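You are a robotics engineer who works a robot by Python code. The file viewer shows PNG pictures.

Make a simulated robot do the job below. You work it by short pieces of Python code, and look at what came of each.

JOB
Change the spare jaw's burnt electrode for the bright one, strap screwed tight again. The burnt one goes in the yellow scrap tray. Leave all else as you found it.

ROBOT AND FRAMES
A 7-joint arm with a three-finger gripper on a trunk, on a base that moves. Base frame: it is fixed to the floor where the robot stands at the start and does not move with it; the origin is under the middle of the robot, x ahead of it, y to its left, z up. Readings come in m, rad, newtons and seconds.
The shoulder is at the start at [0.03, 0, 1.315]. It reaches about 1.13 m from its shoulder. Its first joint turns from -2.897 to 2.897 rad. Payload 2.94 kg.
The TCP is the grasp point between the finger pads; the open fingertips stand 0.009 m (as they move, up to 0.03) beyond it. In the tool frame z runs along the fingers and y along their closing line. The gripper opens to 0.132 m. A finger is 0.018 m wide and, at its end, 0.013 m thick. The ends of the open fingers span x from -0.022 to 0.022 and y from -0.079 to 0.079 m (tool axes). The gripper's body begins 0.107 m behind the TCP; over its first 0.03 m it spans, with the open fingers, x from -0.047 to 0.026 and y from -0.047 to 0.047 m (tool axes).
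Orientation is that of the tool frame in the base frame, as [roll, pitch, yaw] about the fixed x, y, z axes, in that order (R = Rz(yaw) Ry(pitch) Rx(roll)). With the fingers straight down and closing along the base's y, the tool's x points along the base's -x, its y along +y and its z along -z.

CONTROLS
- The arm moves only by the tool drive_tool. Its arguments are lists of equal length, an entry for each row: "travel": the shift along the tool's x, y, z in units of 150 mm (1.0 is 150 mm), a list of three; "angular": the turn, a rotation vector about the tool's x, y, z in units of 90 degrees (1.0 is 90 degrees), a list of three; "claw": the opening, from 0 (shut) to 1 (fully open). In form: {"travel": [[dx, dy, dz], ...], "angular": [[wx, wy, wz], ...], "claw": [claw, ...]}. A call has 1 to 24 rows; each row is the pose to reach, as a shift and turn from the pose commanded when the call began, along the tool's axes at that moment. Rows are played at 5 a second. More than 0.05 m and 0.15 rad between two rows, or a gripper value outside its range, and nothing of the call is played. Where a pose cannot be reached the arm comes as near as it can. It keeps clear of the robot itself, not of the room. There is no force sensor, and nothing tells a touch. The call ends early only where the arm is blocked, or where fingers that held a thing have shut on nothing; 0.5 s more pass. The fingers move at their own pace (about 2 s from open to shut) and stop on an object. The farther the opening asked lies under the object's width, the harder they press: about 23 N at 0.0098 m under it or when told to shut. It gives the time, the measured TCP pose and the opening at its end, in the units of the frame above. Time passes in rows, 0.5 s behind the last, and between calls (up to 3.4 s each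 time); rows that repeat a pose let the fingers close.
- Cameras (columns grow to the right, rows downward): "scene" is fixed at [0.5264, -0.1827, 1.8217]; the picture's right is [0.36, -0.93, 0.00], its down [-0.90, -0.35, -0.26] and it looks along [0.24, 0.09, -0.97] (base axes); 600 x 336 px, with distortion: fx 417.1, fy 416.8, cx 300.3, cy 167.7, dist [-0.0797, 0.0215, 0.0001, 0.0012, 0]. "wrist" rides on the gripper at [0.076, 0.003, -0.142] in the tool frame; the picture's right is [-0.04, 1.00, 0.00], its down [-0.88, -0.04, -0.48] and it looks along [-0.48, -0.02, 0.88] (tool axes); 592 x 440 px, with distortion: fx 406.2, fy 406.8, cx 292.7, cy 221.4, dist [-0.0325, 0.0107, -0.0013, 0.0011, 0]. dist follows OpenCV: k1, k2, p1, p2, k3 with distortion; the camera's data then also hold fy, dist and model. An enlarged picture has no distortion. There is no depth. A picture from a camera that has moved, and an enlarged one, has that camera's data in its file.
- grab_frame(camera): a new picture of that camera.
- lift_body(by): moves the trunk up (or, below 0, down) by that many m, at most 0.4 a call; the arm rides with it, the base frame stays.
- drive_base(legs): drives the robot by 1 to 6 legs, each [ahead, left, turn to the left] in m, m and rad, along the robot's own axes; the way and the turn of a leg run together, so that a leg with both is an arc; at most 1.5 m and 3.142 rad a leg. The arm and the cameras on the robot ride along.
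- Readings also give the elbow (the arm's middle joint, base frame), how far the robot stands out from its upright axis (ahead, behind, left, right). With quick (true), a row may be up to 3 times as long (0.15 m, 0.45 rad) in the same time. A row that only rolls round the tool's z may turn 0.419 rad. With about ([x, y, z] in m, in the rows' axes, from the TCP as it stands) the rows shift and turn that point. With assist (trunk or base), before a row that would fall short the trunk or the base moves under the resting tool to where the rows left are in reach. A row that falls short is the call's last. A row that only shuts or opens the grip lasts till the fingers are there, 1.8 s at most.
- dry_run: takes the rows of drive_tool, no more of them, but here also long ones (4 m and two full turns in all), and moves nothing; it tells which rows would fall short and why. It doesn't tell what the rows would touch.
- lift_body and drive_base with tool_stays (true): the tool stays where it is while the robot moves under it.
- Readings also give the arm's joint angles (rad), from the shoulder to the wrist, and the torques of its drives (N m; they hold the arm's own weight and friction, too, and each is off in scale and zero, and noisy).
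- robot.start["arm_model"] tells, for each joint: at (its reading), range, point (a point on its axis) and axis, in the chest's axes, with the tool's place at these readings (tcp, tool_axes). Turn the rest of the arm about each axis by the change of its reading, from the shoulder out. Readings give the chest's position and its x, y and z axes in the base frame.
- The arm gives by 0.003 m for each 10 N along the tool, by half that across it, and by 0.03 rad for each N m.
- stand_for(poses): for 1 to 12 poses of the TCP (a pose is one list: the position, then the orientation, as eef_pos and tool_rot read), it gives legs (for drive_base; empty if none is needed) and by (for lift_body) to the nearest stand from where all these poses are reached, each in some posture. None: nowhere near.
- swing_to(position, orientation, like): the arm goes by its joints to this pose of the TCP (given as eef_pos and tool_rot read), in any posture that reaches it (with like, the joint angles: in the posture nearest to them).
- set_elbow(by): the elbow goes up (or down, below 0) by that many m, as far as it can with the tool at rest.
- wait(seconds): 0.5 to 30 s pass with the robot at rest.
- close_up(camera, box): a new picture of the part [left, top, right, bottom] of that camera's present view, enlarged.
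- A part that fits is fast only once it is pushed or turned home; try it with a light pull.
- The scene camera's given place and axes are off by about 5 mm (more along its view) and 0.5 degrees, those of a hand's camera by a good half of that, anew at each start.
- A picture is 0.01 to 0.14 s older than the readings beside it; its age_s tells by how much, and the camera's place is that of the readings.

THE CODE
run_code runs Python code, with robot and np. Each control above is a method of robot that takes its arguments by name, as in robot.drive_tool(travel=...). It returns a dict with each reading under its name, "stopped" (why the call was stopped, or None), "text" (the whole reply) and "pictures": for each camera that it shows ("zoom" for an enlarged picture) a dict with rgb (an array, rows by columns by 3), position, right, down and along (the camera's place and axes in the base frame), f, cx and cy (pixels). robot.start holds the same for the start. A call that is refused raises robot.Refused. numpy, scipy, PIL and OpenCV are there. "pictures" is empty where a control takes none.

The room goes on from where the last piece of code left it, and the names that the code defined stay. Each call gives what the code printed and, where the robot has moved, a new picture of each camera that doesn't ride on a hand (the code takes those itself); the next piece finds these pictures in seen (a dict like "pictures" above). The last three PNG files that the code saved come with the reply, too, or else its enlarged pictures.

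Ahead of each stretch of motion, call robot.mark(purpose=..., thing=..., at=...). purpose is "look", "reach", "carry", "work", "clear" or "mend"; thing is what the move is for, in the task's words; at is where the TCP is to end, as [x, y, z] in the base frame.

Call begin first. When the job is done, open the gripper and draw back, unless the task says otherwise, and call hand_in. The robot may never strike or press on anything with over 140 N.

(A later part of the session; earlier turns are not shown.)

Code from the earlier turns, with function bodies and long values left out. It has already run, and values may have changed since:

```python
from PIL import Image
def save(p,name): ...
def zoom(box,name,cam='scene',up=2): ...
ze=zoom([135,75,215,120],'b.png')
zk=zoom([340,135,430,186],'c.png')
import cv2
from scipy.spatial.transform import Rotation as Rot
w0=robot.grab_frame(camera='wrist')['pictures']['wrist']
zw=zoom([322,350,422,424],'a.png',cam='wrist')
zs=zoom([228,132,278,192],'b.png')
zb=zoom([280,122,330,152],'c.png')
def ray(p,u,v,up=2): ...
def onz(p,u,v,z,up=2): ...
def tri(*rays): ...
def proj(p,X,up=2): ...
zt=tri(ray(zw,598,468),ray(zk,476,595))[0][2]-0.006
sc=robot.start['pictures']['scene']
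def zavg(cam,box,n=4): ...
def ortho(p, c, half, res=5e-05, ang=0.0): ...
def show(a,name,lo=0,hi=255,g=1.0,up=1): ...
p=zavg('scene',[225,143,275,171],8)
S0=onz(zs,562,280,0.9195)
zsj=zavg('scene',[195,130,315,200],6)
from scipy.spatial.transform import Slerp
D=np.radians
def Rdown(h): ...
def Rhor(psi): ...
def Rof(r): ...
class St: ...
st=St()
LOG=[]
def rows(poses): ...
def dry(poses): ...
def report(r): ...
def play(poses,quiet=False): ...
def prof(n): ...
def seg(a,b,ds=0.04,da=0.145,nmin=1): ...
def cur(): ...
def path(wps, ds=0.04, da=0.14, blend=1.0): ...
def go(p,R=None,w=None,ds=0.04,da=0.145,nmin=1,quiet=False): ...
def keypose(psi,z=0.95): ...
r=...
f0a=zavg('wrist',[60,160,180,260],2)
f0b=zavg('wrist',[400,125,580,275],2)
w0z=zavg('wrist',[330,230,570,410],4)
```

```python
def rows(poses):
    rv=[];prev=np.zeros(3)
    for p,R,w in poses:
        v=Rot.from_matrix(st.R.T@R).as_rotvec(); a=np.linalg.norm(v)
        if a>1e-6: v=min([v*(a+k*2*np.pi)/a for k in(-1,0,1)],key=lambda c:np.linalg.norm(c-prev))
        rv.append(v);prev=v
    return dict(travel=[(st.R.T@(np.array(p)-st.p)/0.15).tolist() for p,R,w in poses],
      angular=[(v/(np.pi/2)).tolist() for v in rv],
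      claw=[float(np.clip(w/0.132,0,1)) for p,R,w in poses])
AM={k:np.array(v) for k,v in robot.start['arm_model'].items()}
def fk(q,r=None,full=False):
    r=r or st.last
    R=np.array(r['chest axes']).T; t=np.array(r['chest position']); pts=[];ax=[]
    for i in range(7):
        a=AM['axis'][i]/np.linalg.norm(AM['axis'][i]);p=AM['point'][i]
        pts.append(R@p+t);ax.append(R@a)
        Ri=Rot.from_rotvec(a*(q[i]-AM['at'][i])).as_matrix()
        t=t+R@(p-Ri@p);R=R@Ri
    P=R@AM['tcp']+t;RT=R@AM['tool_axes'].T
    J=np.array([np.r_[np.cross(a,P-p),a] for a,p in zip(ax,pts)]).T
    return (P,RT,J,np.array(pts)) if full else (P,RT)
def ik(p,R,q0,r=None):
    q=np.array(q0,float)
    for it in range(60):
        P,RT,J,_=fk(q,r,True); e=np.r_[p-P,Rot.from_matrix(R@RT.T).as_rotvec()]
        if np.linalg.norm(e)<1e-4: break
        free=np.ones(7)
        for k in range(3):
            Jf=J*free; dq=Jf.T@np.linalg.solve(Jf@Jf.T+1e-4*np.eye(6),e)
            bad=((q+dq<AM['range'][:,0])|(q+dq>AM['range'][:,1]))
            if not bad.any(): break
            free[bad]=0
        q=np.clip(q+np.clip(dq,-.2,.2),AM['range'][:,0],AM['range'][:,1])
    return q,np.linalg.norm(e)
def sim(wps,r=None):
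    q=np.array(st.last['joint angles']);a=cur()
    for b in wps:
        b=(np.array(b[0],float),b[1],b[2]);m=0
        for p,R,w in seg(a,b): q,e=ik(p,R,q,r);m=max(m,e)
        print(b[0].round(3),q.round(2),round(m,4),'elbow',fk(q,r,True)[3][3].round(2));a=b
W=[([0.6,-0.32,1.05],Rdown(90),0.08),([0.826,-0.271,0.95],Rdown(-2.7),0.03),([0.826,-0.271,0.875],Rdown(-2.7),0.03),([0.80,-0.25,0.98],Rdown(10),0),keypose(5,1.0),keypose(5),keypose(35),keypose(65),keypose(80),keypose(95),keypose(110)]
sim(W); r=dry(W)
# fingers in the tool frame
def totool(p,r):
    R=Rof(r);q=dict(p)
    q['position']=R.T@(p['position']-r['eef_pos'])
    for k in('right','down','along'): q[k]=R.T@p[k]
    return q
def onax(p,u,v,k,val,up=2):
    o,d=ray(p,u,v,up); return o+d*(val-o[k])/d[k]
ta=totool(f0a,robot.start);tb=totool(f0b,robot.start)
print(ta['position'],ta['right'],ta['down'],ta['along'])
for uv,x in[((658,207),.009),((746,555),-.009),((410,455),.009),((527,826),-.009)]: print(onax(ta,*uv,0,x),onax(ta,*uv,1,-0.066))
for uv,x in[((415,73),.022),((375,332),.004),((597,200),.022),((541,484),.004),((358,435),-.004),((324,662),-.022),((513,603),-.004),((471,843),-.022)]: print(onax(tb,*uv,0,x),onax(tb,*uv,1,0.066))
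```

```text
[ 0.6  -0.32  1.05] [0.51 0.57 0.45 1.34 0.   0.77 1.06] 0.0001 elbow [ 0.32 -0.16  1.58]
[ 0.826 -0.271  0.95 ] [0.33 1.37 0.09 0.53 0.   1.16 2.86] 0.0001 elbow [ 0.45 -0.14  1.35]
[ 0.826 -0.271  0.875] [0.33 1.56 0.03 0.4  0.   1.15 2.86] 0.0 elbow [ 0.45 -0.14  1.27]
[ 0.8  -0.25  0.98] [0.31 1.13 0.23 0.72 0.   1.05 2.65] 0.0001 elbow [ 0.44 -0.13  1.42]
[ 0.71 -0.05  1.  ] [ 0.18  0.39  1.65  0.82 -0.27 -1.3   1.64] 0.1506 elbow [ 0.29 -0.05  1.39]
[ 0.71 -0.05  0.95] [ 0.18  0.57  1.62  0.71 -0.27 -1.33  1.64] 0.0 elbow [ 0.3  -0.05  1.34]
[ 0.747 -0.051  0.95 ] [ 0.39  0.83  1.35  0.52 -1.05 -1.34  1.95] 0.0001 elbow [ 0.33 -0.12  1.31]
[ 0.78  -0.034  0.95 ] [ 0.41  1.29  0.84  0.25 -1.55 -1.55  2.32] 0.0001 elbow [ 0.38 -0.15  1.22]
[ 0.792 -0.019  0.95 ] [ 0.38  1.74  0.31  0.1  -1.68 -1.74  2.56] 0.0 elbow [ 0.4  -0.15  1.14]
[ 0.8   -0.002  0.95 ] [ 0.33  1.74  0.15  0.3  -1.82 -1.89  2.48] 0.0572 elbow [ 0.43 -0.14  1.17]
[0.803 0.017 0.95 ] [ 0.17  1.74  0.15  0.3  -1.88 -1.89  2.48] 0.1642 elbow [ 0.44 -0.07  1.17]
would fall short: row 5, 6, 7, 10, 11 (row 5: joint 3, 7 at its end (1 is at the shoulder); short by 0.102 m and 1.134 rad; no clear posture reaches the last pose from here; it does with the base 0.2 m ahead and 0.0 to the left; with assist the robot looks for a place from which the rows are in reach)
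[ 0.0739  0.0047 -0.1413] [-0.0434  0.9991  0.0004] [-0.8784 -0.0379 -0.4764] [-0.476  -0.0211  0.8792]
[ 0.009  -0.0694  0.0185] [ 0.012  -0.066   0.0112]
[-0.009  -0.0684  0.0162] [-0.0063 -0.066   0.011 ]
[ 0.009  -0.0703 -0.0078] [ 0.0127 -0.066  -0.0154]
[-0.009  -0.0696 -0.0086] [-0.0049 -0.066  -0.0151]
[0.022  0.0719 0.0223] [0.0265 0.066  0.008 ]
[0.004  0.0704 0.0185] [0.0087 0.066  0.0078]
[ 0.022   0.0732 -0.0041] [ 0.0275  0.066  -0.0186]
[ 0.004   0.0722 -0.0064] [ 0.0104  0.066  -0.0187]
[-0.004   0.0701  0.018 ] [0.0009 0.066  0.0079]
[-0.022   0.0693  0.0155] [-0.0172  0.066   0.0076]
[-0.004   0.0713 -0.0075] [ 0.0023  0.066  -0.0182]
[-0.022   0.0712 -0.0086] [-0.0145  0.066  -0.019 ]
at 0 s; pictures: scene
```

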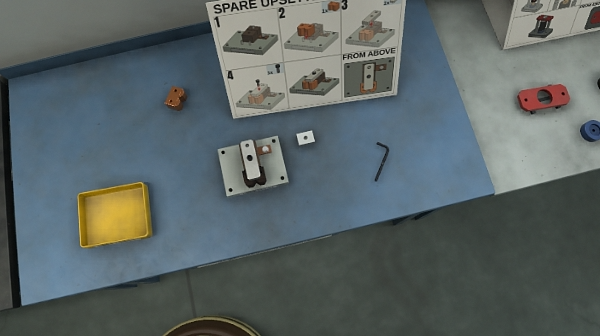

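```python
def sweep_range(dx,dy,dz):
    r=dict(robot.start); r['chest position']=np.array(r['chest position'])+[dx,dy,dz]
    q0,e=ik(*keypose(35)[:2],[0.39,0.6,1.2,0.9,-1.05,-1.34,1.95],r)
    out=[]
    for sg in(-1,1):
        q=q0.copy();ps=35
        while True:
            q2,e=ik(*keypose(ps+sg*5)[:2],q,r)
            if e>1e-3 or abs(ps)>150:break
            q=q2;ps+=sg*5
        out.append(ps)
    q5,e=ik(*keypose(5)[:2],q0,r)
    print((dx,dy,dz),out,q5.round(2),q.round(2))
for o in[(0,0,0),(0,0,-.15),(0,0,-.25),(.1,0,0),(.1,0,-.12),(.12,-.08,0),(.12,-.08,-.12),(.1,-.1,0),(.1,-.15,0),(.1,-.15,-.12),(.15,-.15,0)]: sweep_range(*o)
```

```text
(0, 0, 0) [-100, 80] [ 0.18  0.64  1.44  0.89 -0.27 -1.41  1.61] [ 0.38  1.72  0.28  0.19 -1.69 -1.74  2.52]
(0, 0, -0.15) [-100, 95] [ 0.18  0.14  1.5   1.18 -0.28 -1.27  1.66] [ 0.33  1.75 -0.04  0.2  -1.72 -1.96  2.76]
(0, 0, -0.25) [-100, 95] [ 0.18 -0.15  1.48  1.33 -0.29 -1.12  1.7 ] [ 0.33  1.34  0.33  0.27 -1.72 -1.96  2.75]
(0.1, 0, 0) [-110, 100] [ 0.23  0.53  1.56  1.08 -0.32 -1.59  1.56] [ 0.35  1.66  0.35  0.2  -1.9  -1.98  2.43]
(0.1, 0, -0.12) [-110, 105] [ 0.23  0.06  1.61  1.35 -0.32 -1.46  1.61] [ 0.32  1.4   0.18  0.71 -1.98 -2.    2.33]
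(0.12, -0.08, 0) [-100, 110] [-0.02  0.51  1.58  1.13 -0.06 -1.65  1.57] [ 0.21  1.64  0.37  0.21 -1.93 -2.    2.41]
(0.12, -0.08, -0.12) [-100, 115] [-0.02  0.05  1.61  1.44 -0.06 -1.52  1.57] [ 0.18  1.46  0.02  0.85 -2.02 -2.01  2.29]
(0.1, -0.1, 0) [-100, 110] [-0.09  0.52  1.56  1.09 -0.   -1.6   1.57] [ 0.17  1.8   0.17  0.17 -1.87 -2.    2.5 ]
(0.1, -0.15, 0) [-90, 110] [-0.24  0.53  1.55  1.08  0.15 -1.59  1.57] [ 0.11  1.72  0.28  0.19 -1.85 -1.94  2.48]
(0.1, -0.15, -0.12) [-90, 115] [-0.24  0.07  1.61  1.35  0.16 -1.46  1.55] [ 0.09  1.35  0.5   0.3  -1.88 -2.    2.49]
(0.15, -0.15, 0) [-95, 120] [-0.29  0.59  1.45  1.27  0.2  -1.74  1.61] [ 0.07  1.63  0.25  0.43 -2.   -2.    2.31]
at 0 s; pictures: none, as the robot has not moved
```

```python
robot.mark(purpose='reach',thing='hex key',at=[0.826,-0.271,0.875])
r=robot.drive_base(legs=[[0.12,-0.08,0]]); print(r['text'])
st.p=np.array(r['eef_pos']);st.R=Rof(r);st.last=r
W=[([0.67,-0.355,1.05],Rdown(90),0.07),([0.826,-0.271,0.95],Rdown(-2.7),0.026)]
P=path(W,da=0.148);print(len(P)); sim(W); r=dry(W)
```

```text
time: 2.0
eef_pos: [0.5068, -0.4462, 1.1012]
tool_rot: [3.138, -0.003, -3.139]
gripper_width: 0.1321
joint angles: [0.803, 0.183, 0.552, 1.749, 0.002, 0.66, -0.803]
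joint torques: [0.93, -27.28, -19.46, -10.77, -0.03, 0.0, -0.25]
elbow: [0.3028, -0.2375, 1.6759]
trunk travel left (down, up): [-0.379, 0.161]
robot x, y, heading: [0.119, -0.0805, 0.005]
stands out: [0.454, 0.29, 0.27, 0.455]
chest position: [0.1244, -0.0832, 1.3146]
chest axes: [[1.0, 0.0016, -0.0039], [-0.0016, 1.0, 0.0023], [0.0039, -0.0023, 1.0]]
24
[ 0.67  -0.355  1.05 ] [ 0.49  0.42  0.53  1.52 -0.    0.67  1.09] 0.0 elbow [ 0.41 -0.22  1.62]
[ 0.826 -0.271  0.95 ] [ 0.28  0.83  0.43  1.13 -0.    0.75  2.91] 0.0 elbow [ 0.53 -0.19  1.49]
every row is in reach
at 2 s; pictures: scene
```

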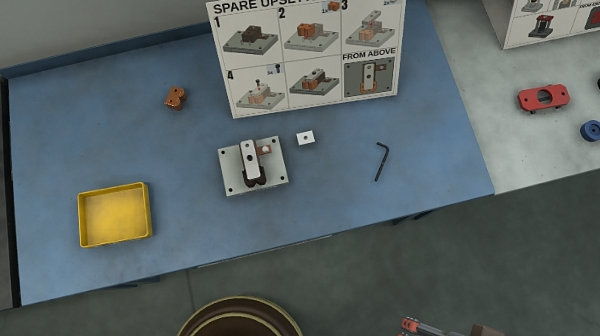

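```python
V={}
def snap(name):
    p=robot.grab_frame(camera='wrist')['pictures']['wrist']
    V[name]=dict(full=p,r={k:v for k,v in st.last.items() if k!='pictures'},cmd=cur()); 
    t=totool(p,st.last); print('cam in tool',t['position'],t['along'],t['right'])
    return p
def zat(cam,X,half=50,n=3,full=None):
    full=full or (sc if cam=='scene' else robot.grab_frame(camera='wrist')['pictures']['wrist'])
    H,Wd=full['rgb'].shape[:2]; u,v=proj(full,np.array(X,float),1); hv=half*H/Wd
    u=np.clip(u,half,Wd-half);v=np.clip(v,hv,H-hv)
    return zavg(cam,[u-half,v-hv,u+half,v+hv],n)
p=snap('v1'); V['v1']['key']=zat('wrist',[0.85,-0.265,0.848]); show(V['v1']['key']['avg'],'a.png',0,200,.8,2)
play(P)
p=snap('v2'); show(p['rgb'],'b.png',up=2)
```

```text
cam in tool [ 0.0757  0.0032 -0.1408] [-0.4742 -0.0214  0.8802] [-0.0447  0.999   0.0003]
t 7.9 pos [0.8236, -0.2707, 0.9521] dp mm [-2.4  0.3  2.1] dr deg [-0.03  0.    0.12] w 0.0276 stop None
   q [0.278, 0.798, 0.45, 1.157, -0.003, 0.733, 2.915] tau [1.14, -40.9, -22.25, -11.12, -0.26, 0.05, -0.17] chest [0.1273, -0.0812, 1.3143]
cam in tool [ 0.078   0.0017 -0.1411] [-0.4766 -0.0201  0.8789] [-0.0449  0.9989 -0.0014]
at 8 s; pictures: scene, a.png, b.png
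```

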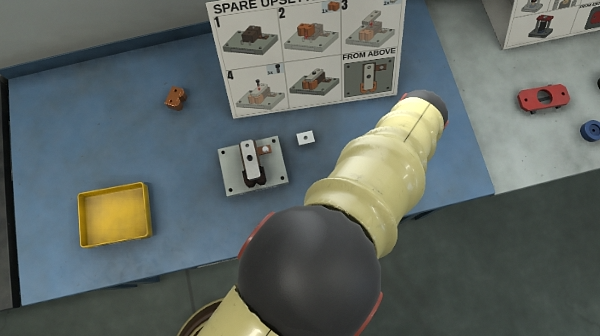

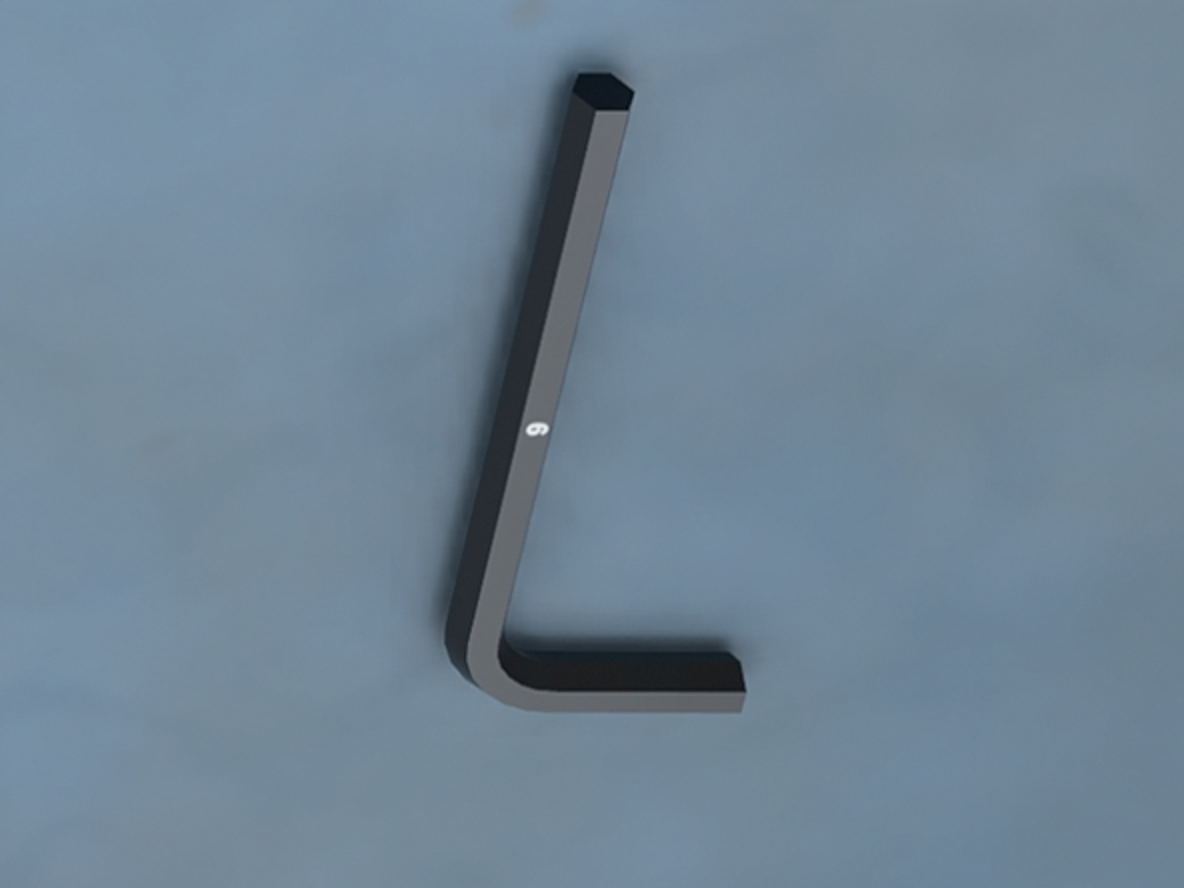

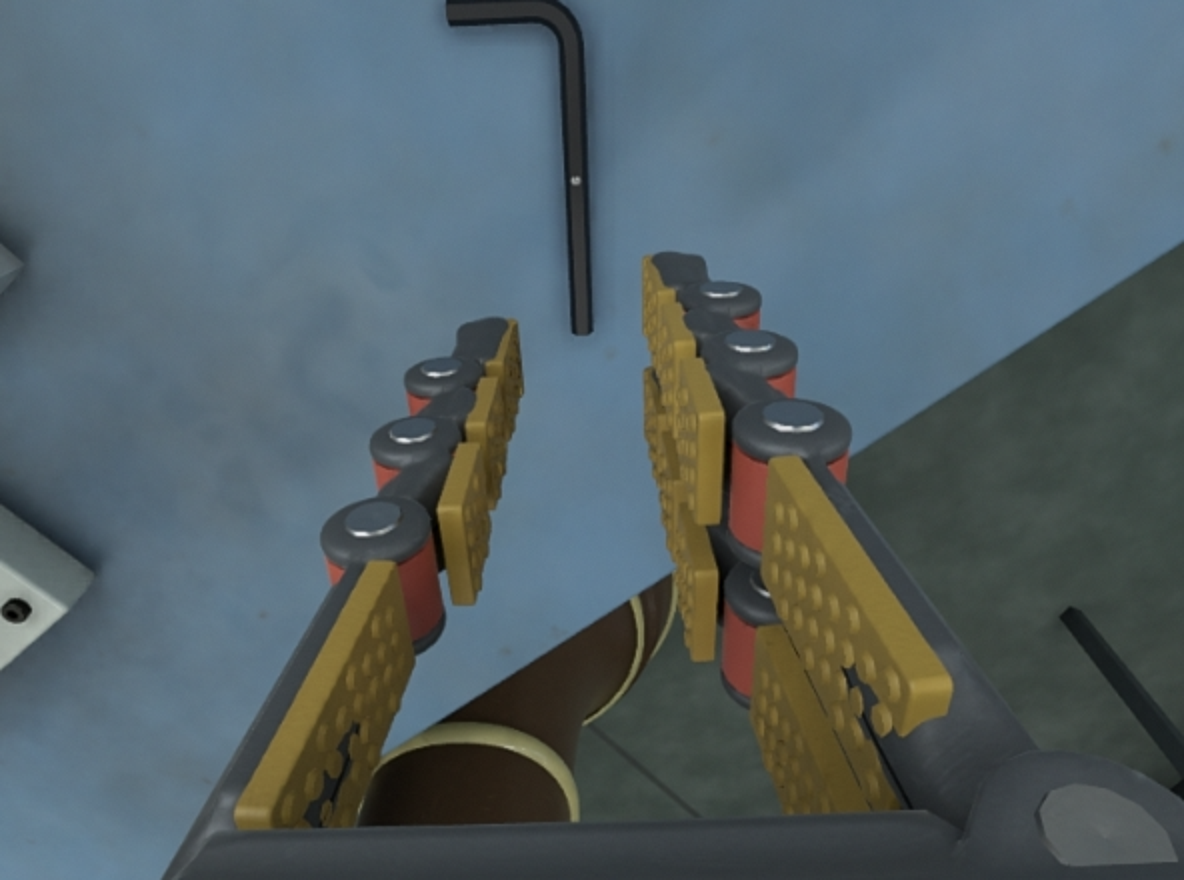

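```python
V['v2']['a']=zavg('wrist',[210,0,330,100],3); V['v2']['b']=zavg('wrist',[220,115,370,227],3)
show(V['v2']['a']['avg'],'a.png',0,200,.7,2);show(V['v2']['b']['avg'],'b.png',0,200,.7,2)
V['v2']['c']=zavg('wrist',[0,255,110,340],3);show(V['v2']['c']['avg'],'c.png',0,220,.7,2)
```

```text
at 8 s; pictures: a.png, b.png, c.png
```

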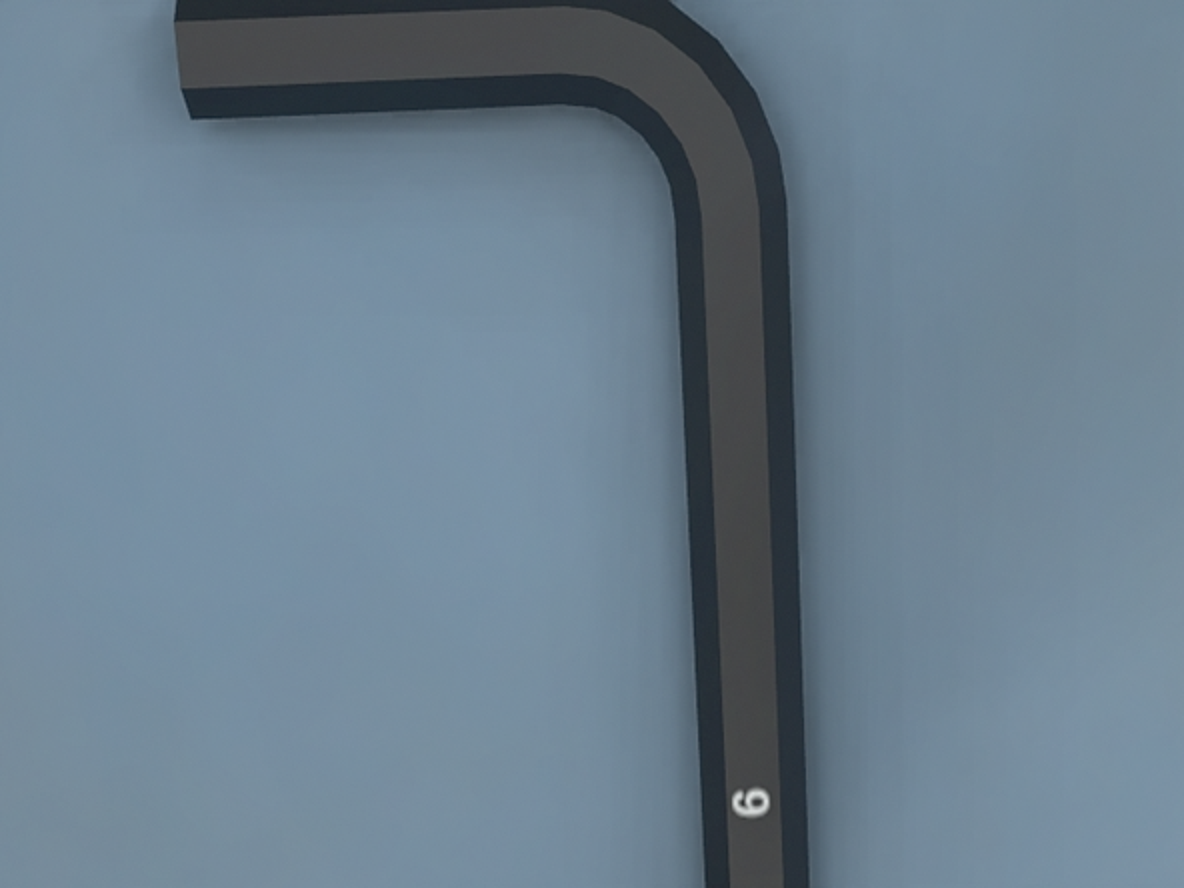

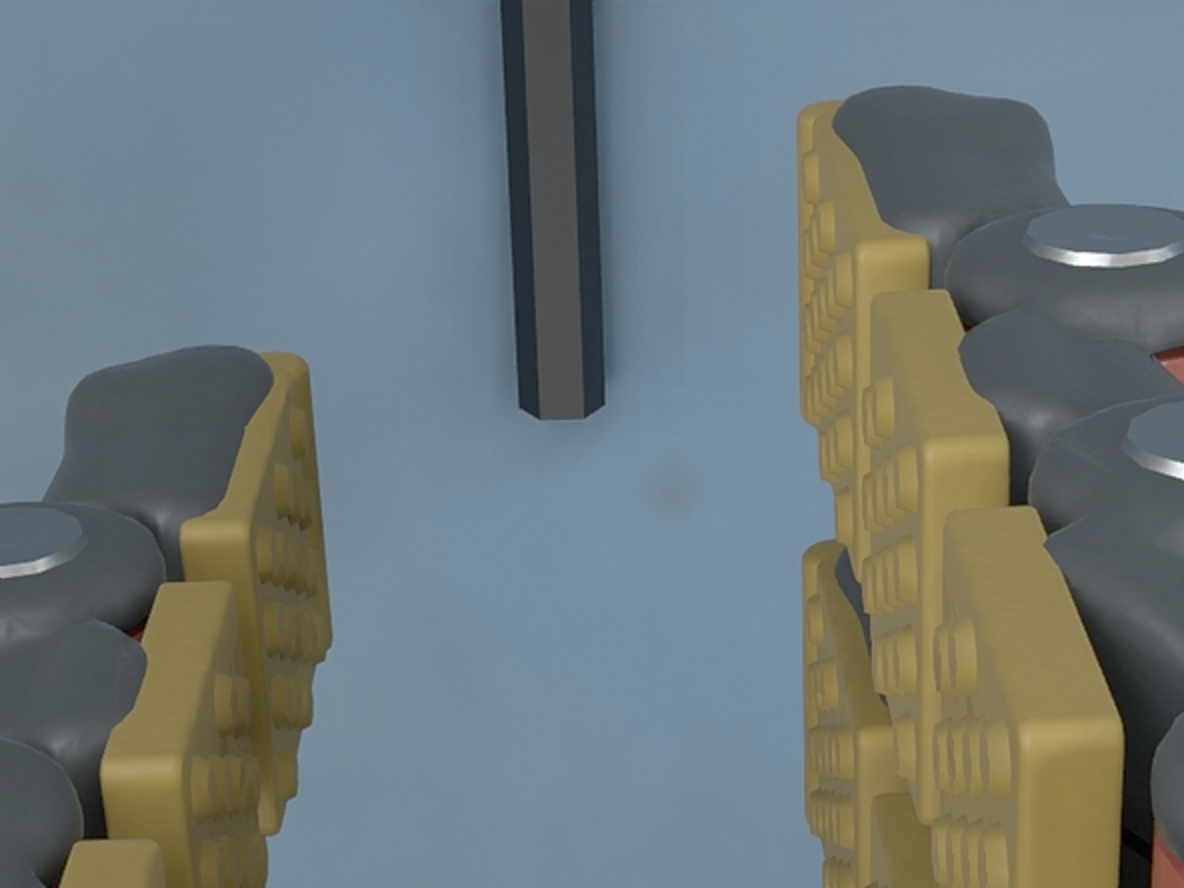

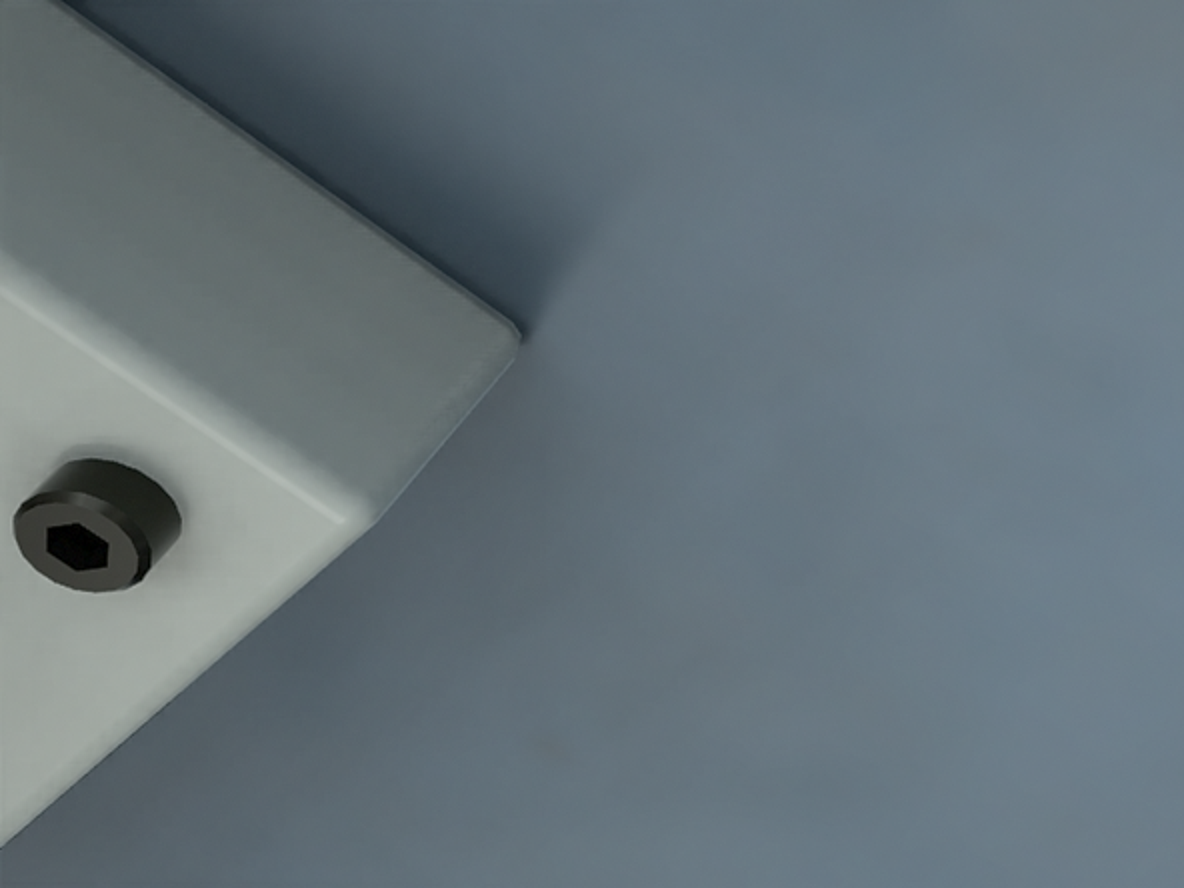

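```python
from scipy.optimize import least_squares
k1=V['v1']['key'];a2=V['v2']['a'];b2=V['v2']['b'];c2=V['v2']['c']
V['v0']=dict(full=w0,r=robot.start,cmd=None)
OBS=[('K1','v0',zw,598,468),('K1','v1',k1,612,111),('K1','v2',b2,563,418),('K1','s',zk,476,595),
('K2','v1',k1,537,429),('K2','v2',a2,751,803),('K2','s',zk,567,370),
('K3','v1',k1,743,702),('K3','v2',a2,178,54),('K3','s',zk,494,98),
('st','v0',zw,524,376),('st','v1',k1,527,11),('st','v2',b2,673,486),
('FR','v2',c2,78,546),('FR','s',zs,925,506)]
for n in['K1','K2','K3','st','FR']:
    X,e=tri(*[ray(p,u,v) for m,_,p,u,v in OBS if m==n]);print(n,X,np.array(e)*1e3)
def Cm(p): return np.c_[p['right'],p['down'],p['along']]
Rm=Rot.from_matrix([Cm(totool(V[k]['full'],V[k]['r'])) for k in V]).mean().as_matrix(); tm=np.array([0.076,0.003,-0.142])
def intool(p,dt=np.zeros(3),dr=np.zeros(3)):
    q=dict(p);R=Rot.from_rotvec(dr).as_matrix()@Rm;q['position']=tm+dt;q['right'],q['down'],q['along']=R.T;return q
def toolpose(p):
    R=Cm(p)@Rm.T; return p['position']-R@tm,R
print('tool from cam',toolpose(V['v2']['full'])[0],st.p)
t2=intool(b2)
for uv,x in[((305,355),.009),((333,650),-.009),((798,106),.022),((802,422),.004),((804,548),-.004),((807,825),-.022)]: print(onax(t2,*uv,0,x),onax(t2,*uv,2,0.03))
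FO=[(f0a,658,207,.009,-1,0,0),(f0a,746,555,-.009,-1,0,0),(f0b,415,73,.022,1,0,0),(f0b,375,332,.004,1,0,0),(f0b,358,435,-.004,1,0,0),(f0b,324,662,-.022,1,0,0),
(b2,305,355,.009,-1,1,0),(b2,333,650,-.009,-1,1,0),(b2,798,106,.022,1,1,0),(b2,802,422,.004,1,1,0),(b2,804,548,-.004,1,1,0),(b2,807,825,-.022,1,1,0),
(f0a,410,455,.009,-1,0,1),(f0a,527,826,-.009,-1,0,1),(f0b,597,200,.022,1,0,1),(f0b,541,484,.004,1,0,1),(f0b,513,603,-.004,1,0,1),(f0b,471,843,-.022,1,0,1),
(b2,247,522,.009,-1,1,1),(b2,280,835,-.009,-1,1,1),(b2,860,241,.022,1,1,1),(b2,862,733,-.004,1,1,1)]
def fres(x):
    out=[]
    for p,u,v,xx,sg,k,b in FO:
        c=0 if sg<0 else np.sign(xx)*0.013
        X=[c+np.sign(xx-c)*x[8],sg*([0.066,0.0138][k]+x[9]+b*x[11]),x[6+k]-b*x[10]]
        out+=list((proj(intool(p,x[:3],x[3:6]),np.array(X))-[u,v])/3)
    return np.r_[out,x[:3]/0.003,x[3:6]/0.005,x[9]/0.0005]
s=least_squares(fres,np.r_[np.zeros(6),0.009,0.03,0.009,0,0.025,0.001]);print(s.x*1e3,s.fun.round(1),np.sqrt(np.diag(np.linalg.inv(s.jac.T@s.jac)))*1e3)
```

```text
K1 [ 0.8049 -0.2678  0.8448] [2.064  1.6035 1.9616 2.8568]
K2 [ 0.8533 -0.2702  0.8422] [1.4231 1.9132 2.8526]
K3 [ 0.9005 -0.2396  0.842 ] [1.4083 3.052  3.8555]
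st [ 0.7968 -0.2753  0.838 ] [1.7196 1.8412 0.317 ]
FR [ 0.727  -0.0576  0.8696] [4.4713 4.4713]
tool from cam [ 0.8254 -0.2696  0.9513] [ 0.826 -0.271  0.95 ]
[ 0.009  -0.0166  0.0465] [ 0.0149 -0.0149  0.03  ]
[-0.009  -0.016   0.0419] [-0.0035 -0.0148  0.03  ]
[0.022  0.0143 0.051 ] [0.0279 0.0131 0.03  ]
[0.004  0.0139 0.0445] [0.0096 0.0131 0.03  ]
[-0.004   0.0139  0.0435] [0.0018 0.0131 0.03  ]
[-0.022   0.0137  0.0402] [-0.0165  0.0131  0.03  ]
[-5.4554  0.3188 -0.     -3.3984 -1.7361  0.8429  9.0745 29.8606  9.0239  0.1353 23.8187  1.3675] [-0.3  1.1  0.5  0.4  0.3  0.8  0.2 -0.   0.4  0.6  0.2 -1.5  0.8  0.8  0.1 -1.   0.1  0.6  0.  -0.7 -0.2  0.1 -0.1 -1.3 -0.2 -2.3 -0.2  0.7 -0.1 -0.3 -0.5
  0.7  1.2 -0.4 -0.9  0.1 -0.1  0.3 -0.3  1.7 -0.2  0.9 -0.4 -1.  -1.8  0.1 -0.  -0.7 -0.3  0.2  0.3] [0.4589 0.4417 3.     2.23   3.3552 1.2158 3.0297 3.061  0.0408 0.0842 0.2226 0.0906]
at 8 s; pictures: none, as the robot has not moved
```

```python
def viewpose(k):
    # best prior for the tool pose of a view: camera's place, reading and command together
    v=V[k]; p1,R1=toolpose(v['full']); ps=[p1,np.array(v['r']['eef_pos'])];Rs=[R1,Rof(v['r'])]
    if v.get('cmd') is not None and k not in('v0','v1') and not v.get('load'): ps.append(v['cmd'][0]);Rs.append(v['cmd'][1])
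    return np.mean(ps,0),Rot.from_matrix(Rs).mean().as_matrix()
class Cal: pass
cal=Cal()
def wcam(p,pose,m=None):
    m=cal.m if m is None else m
    q=intool(p,m[:3],m[3:6]);P,R=pose[:2]
    q['position']=P+R@q['position']
    for k in('right','down','along'):q[k]=R@q[k]
    return q
def scam(p,m=None):
    m=cal.s if m is None else m
    q=dict(p);R=Rot.from_rotvec(m[3:]).as_matrix();q['position']=p['position']+m[:3]
    for k in('right','down','along'):q[k]=R@p[k]
    return q
ZC={'K1':0.006,'K2':0.006,'K3':0.006,'st':0.0}
def BA(verbose=True):
    vs=sorted({o[1] for o in OBS}-{'s'});ns=sorted({o[0] for o in OBS});vp={k:viewpose(k) for k in vs}
    X0=[tri(*[ray(p,u,v) for m,_,p,u,v in OBS if m==n])[0] for n in ns]
    def un(x):
        poses={k:(vp[k][0]+x[19+6*i:22+6*i],Rot.from_rotvec(x[22+6*i:25+6*i]).as_matrix()@vp[k][1]) for i,k in enumerate(vs)}
        return poses,dict(zip(ns,x[19+6*len(vs):].reshape(-1,3)))
    def res(x):
        poses,pts=un(x);out=[]
        for n,k,p,u,v in OBS:
            q=scam(p,x[12:18]) if k=='s' else wcam(p,poses[k],x[:6])
            out+=list((proj(q,pts[n])-[u,v])/(4 if n.startswith('st') else 1.5))
        out+=[(pts[n][2]-x[18]-h)/0.0001 for n,h in ZC.items()]
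        return np.r_[out,fres(x[:12]),(x[6]-0.009)/0.0005,x[12:15]/[.005,.005,.008],x[15:18]/0.009,x[19:19+6*len(vs)]/np.tile([.0007]*3+[.0015]*3,len(vs))]
    x0=np.r_[np.zeros(6),0.009,0.03,0.009,0,0.025,0.001,np.zeros(6),0.845,np.zeros(6*len(vs)),np.ravel(X0)]
    s=least_squares(res,x0,x_scale=1e-3);x=s.x;sd=np.sqrt(np.diag(np.linalg.inv(s.jac.T@s.jac)))
    cal.m=x[:6];cal.s=x[12:18];cal.zt=x[18];cal.poses,cal.pts=un(x)
    print('mount',x[:6]*1e3,'scene',x[12:18]*1e3,'zt',x[18],sd[18],'tips',x[6:8])
    for i,k in enumerate(vs):print(k,cal.poses[k][0],(x[19+6*i:25+6*i]*1e3).round(1),'cam-est',((toolpose(V[k]['full'])[0]-cal.poses[k][0])*1e3).round(1))
    for n in ns:print(n,cal.pts[n])
    e=s.fun[:2*len(OBS)].reshape(-1,2);print('rms',e.std(),[(o[0],o[1],ee.round(1)) for o,ee in zip(OBS,e) if np.abs(ee).max()>2])
BA()
d=cal.pts['K2']-cal.pts['K1'];print(np.degrees(np.arctan2(d[1],d[0])),np.linalg.norm(d));e=d/np.linalg.norm(d);d3=cal.pts['K3']-cal.pts['K1'];print(d3@e,np.cross(e,d3))
```

```text
mount [-5.6026  0.3046 -0.1606 -3.4795 -0.66    0.8296] scene [ 1.5822  0.3755  4.9897  2.4078  0.0296 -4.7575] zt 0.8470117829097239 0.0011304298885176339 tips [0.009  0.0299]
v0 [ 0.3864 -0.3656  1.1017] [-0.1 -0.2 -0.1 -0.3  0.3 -0.3] cam-est [ 1.1  1.  -0.2]
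v1 [ 0.5069 -0.446   1.1005] [ 0.1  0.1  0.   0.2  0.  -0.1] cam-est [-0.1 -0.1 -0.7]
v2 [ 0.825  -0.2704  0.9512] [-0.1  0.1  0.1 -0.1  0.1  0.3] cam-est [0.5 0.8 0.1]
FR [ 0.7264 -0.059   0.8735]
K1 [ 0.8036 -0.2686  0.853 ]
K2 [ 0.8507 -0.271   0.8531]
K3 [ 0.8968 -0.2412  0.853 ]
st [ 0.7944 -0.2769  0.847 ]
rms 0.28618567237623144 []
-2.9192962604238595 0.04717140335561988
0.09168235987716028 [-0.      0.0001  0.0321]
at 8 s; pictures: none, as the robot has not moved
```

```python
tf=intool(V['v2']['full'],cal.m[:3],cal.m[3:])
print('knuckle',onax(tf,793,416,0,0.0235),onax(tf,372,519,0,0.0105),'base',onax(tf,1105,828,0,0.026))
KA=-2.92; ek=np.array([np.cos(D(KA)),np.sin(D(KA)),0]); KG=cal.pts['K1']+0.025*ek; print(KG)
go([KG[0],KG[1],0.889],Rdown(KA),0.015,ds=0.02)
p=snap('v3'); show(p['rgb'],'c.png',up=2)
V['v3']['a']=zavg('wrist',[195,15,335,120],3); V['v3']['b']=zavg('wrist',[220,115,370,227],3)
show(V['v3']['a']['avg'],'a.png',0,200,.7,2);show(V['v3']['b']['avg'],'b.png',0,200,.7,2)
```

```text
knuckle [ 0.0235  0.0277 -0.0506] [ 0.0105 -0.0281 -0.0505] base [ 0.026   0.0325 -0.1112]
[ 0.8285 -0.2698  0.853 ]
t 9.4 pos [0.8257, -0.2703, 0.892] dp mm [-2.8 -0.5  3. ] dr deg [-0.21  0.01  0.06] w 0.0168 stop None
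   q [0.274, 0.902, 0.461, 1.096, -0.003, 0.675, 2.923] tau [0.82, -42.32, -21.83, -10.79, -0.27, -0.08, -0.18] chest [0.1277, -0.0813, 1.3143]
cam in tool [ 0.0765  0.0023 -0.1403] [-0.4755 -0.0201  0.8794] [-0.0438  0.999  -0.0009]
at 9 s; pictures: scene, c.png, a.png, b.png
```

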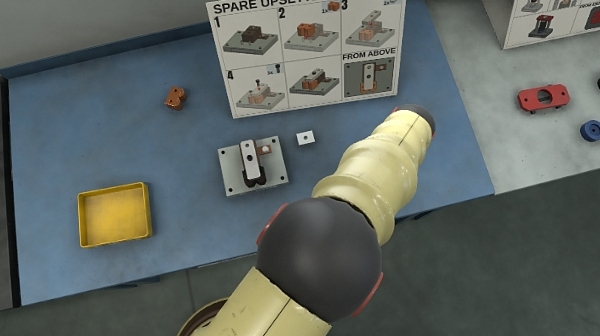

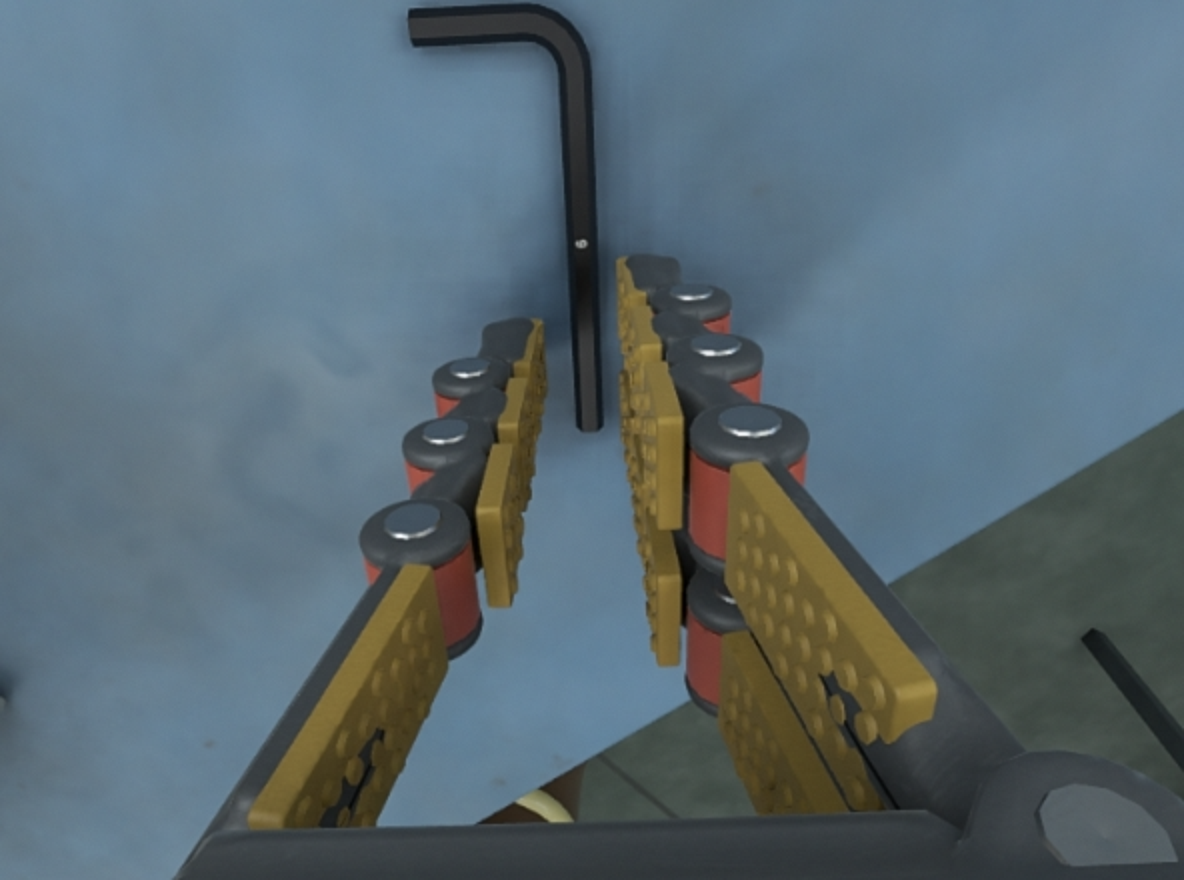

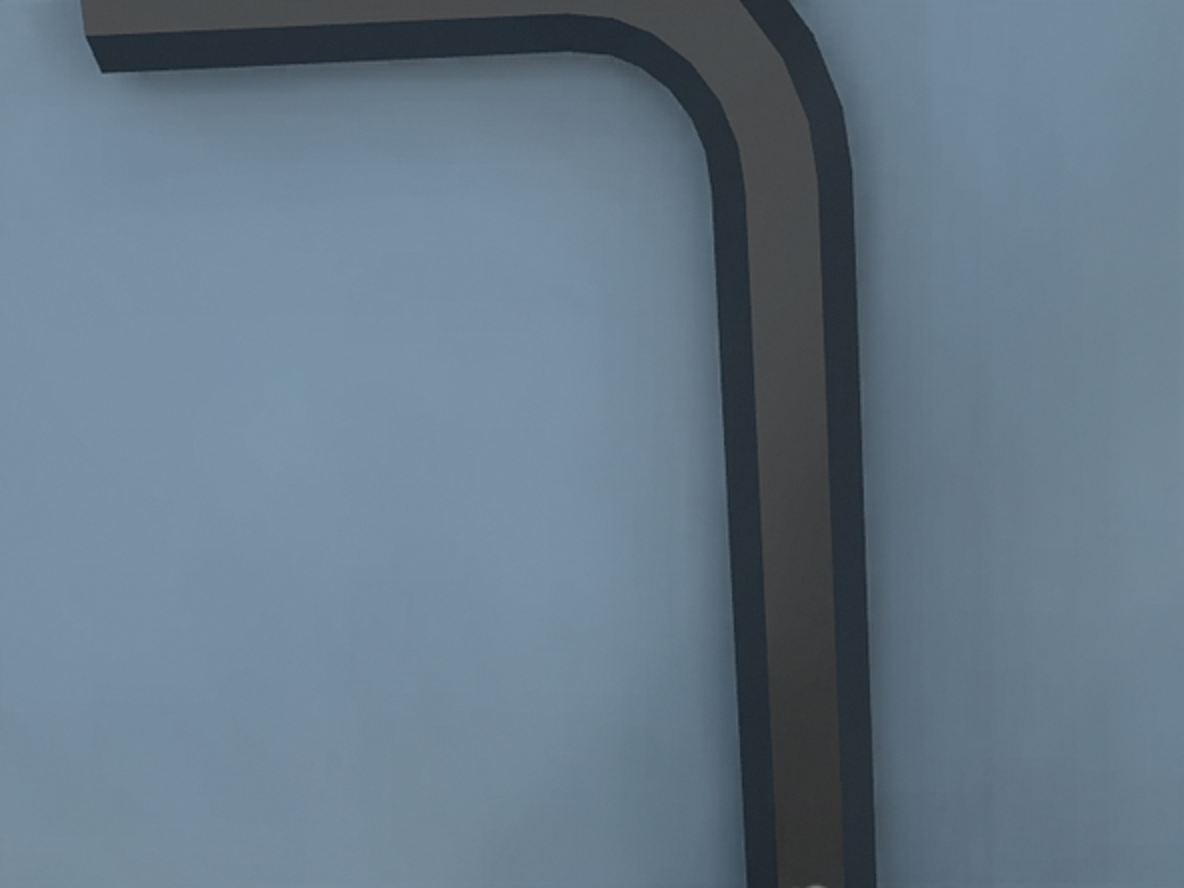

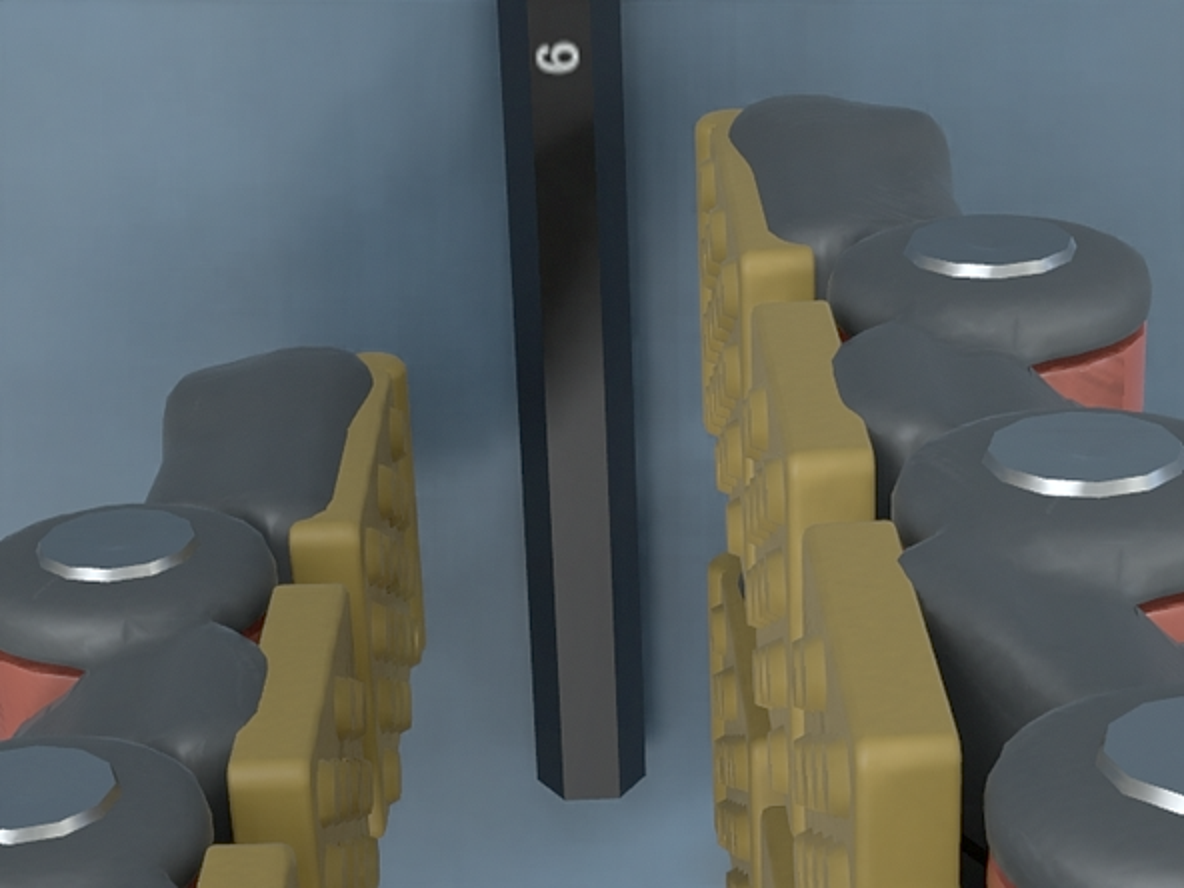

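```python
b3=V['v3']['b'];a3=V['v3']['a']
OBS+=[('K1','v3',b3,593,798),('K2','v3',b3,558,57),('K4','v3',a3,85,36),('K4','v2',a2,181,88),('K4','v1',k1,746,692)];ZC['K4']=0.006
BA()
def tipz(w): return 0.030-0.061*(1-np.sqrt(1-((w/2-0.0185)/0.061)**2))
P,R=cal.poses['v3']
for n in['K1','K2','K3']:print(n,R.T@(cal.pts[n]-P))
print(st.p,P-st.p,np.degrees(Rot.from_matrix(R@st.R.T).as_rotvec()))
```

```text
mount [-5.5607  0.407  -0.123  -2.9806 -0.9904  1.1226] scene [ 1.6885  0.2654  4.5903  1.986   0.1397 -4.8611] zt 0.8473149156040473 0.0009122281609573216 tips [0.009  0.0298]
v0 [ 0.3864 -0.3657  1.1016] [-0.1 -0.3 -0.1 -0.4  0.3 -0.5] cam-est [ 1.1  1.1 -0.2]
v1 [ 0.5069 -0.4461  1.1005] [ 0.1  0.  -0.   0.1  0.1  0. ] cam-est [-0.1  0.  -0.7]
v2 [ 0.8247 -0.2708  0.9512] [-0.3 -0.4  0.1 -0.3  0.2  0.5] cam-est [0.7 1.3 0. ]
v3 [ 0.827  -0.2693  0.8904] [ 0.2  0.7 -0.   0.1  0.  -0.5] cam-est [-0.8 -0.4 -0.1]
FR [ 0.7263 -0.0597  0.8738]
K1 [ 0.8034 -0.2691  0.8533]
K2 [ 0.8504 -0.2715  0.8534]
K3 [ 0.8965 -0.2417  0.8533]
K4 [ 0.8947 -0.2415  0.8533]
st [ 0.7942 -0.2774  0.8473]
rms 0.26849538481612184 []
K1 [-0.0237  0.0009  0.0371]
K2 [0.0235 0.0009 0.0371]
K3 [ 0.068  -0.0312  0.037 ]
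[ 0.8285 -0.2698  0.889 ] [-0.0015  0.0006  0.0014] [-0.1452  0.0089  0.0173]
at 9 s; pictures: none, as the robot has not moved
```

```python
pg=st.p+st.R@np.array([0,0.0009,0.0150]); Rg=st.R.copy()
P=seg(cur(),(pg,Rg,0.015),ds=0.007)+[(pg,Rg,0.0)]
play(P)
p=snap('v4'); V['v4']['load']=True
V['v4']['a']=zavg('wrist',[185,0,325,105],3); V['v4']['b']=zavg('wrist',[220,120,370,232],3)
show(V['v4']['a']['avg'],'a.png',0,200,.7,2);show(V['v4']['b']['avg'],'b.png',0,200,.7,2)
```

```text
t 11.1 pos [0.826, -0.2685, 0.878] dp mm [-2.5  2.2  4. ] dr deg [-0.09  0.    0.06] w 0.007 stop None
   q [0.276, 0.93, 0.461, 1.077, 0.0, 0.667, 2.918] tau [2.27, -40.52, -21.23, -10.62, -0.21, -0.23, -0.19] chest [0.127, -0.0808, 1.3143]
cam in tool [ 0.0764  0.0045 -0.1397] [-0.4751 -0.0218  0.8797] [-0.0443  0.9991  0.0008]
at 11 s; pictures: scene, a.png, b.png
```

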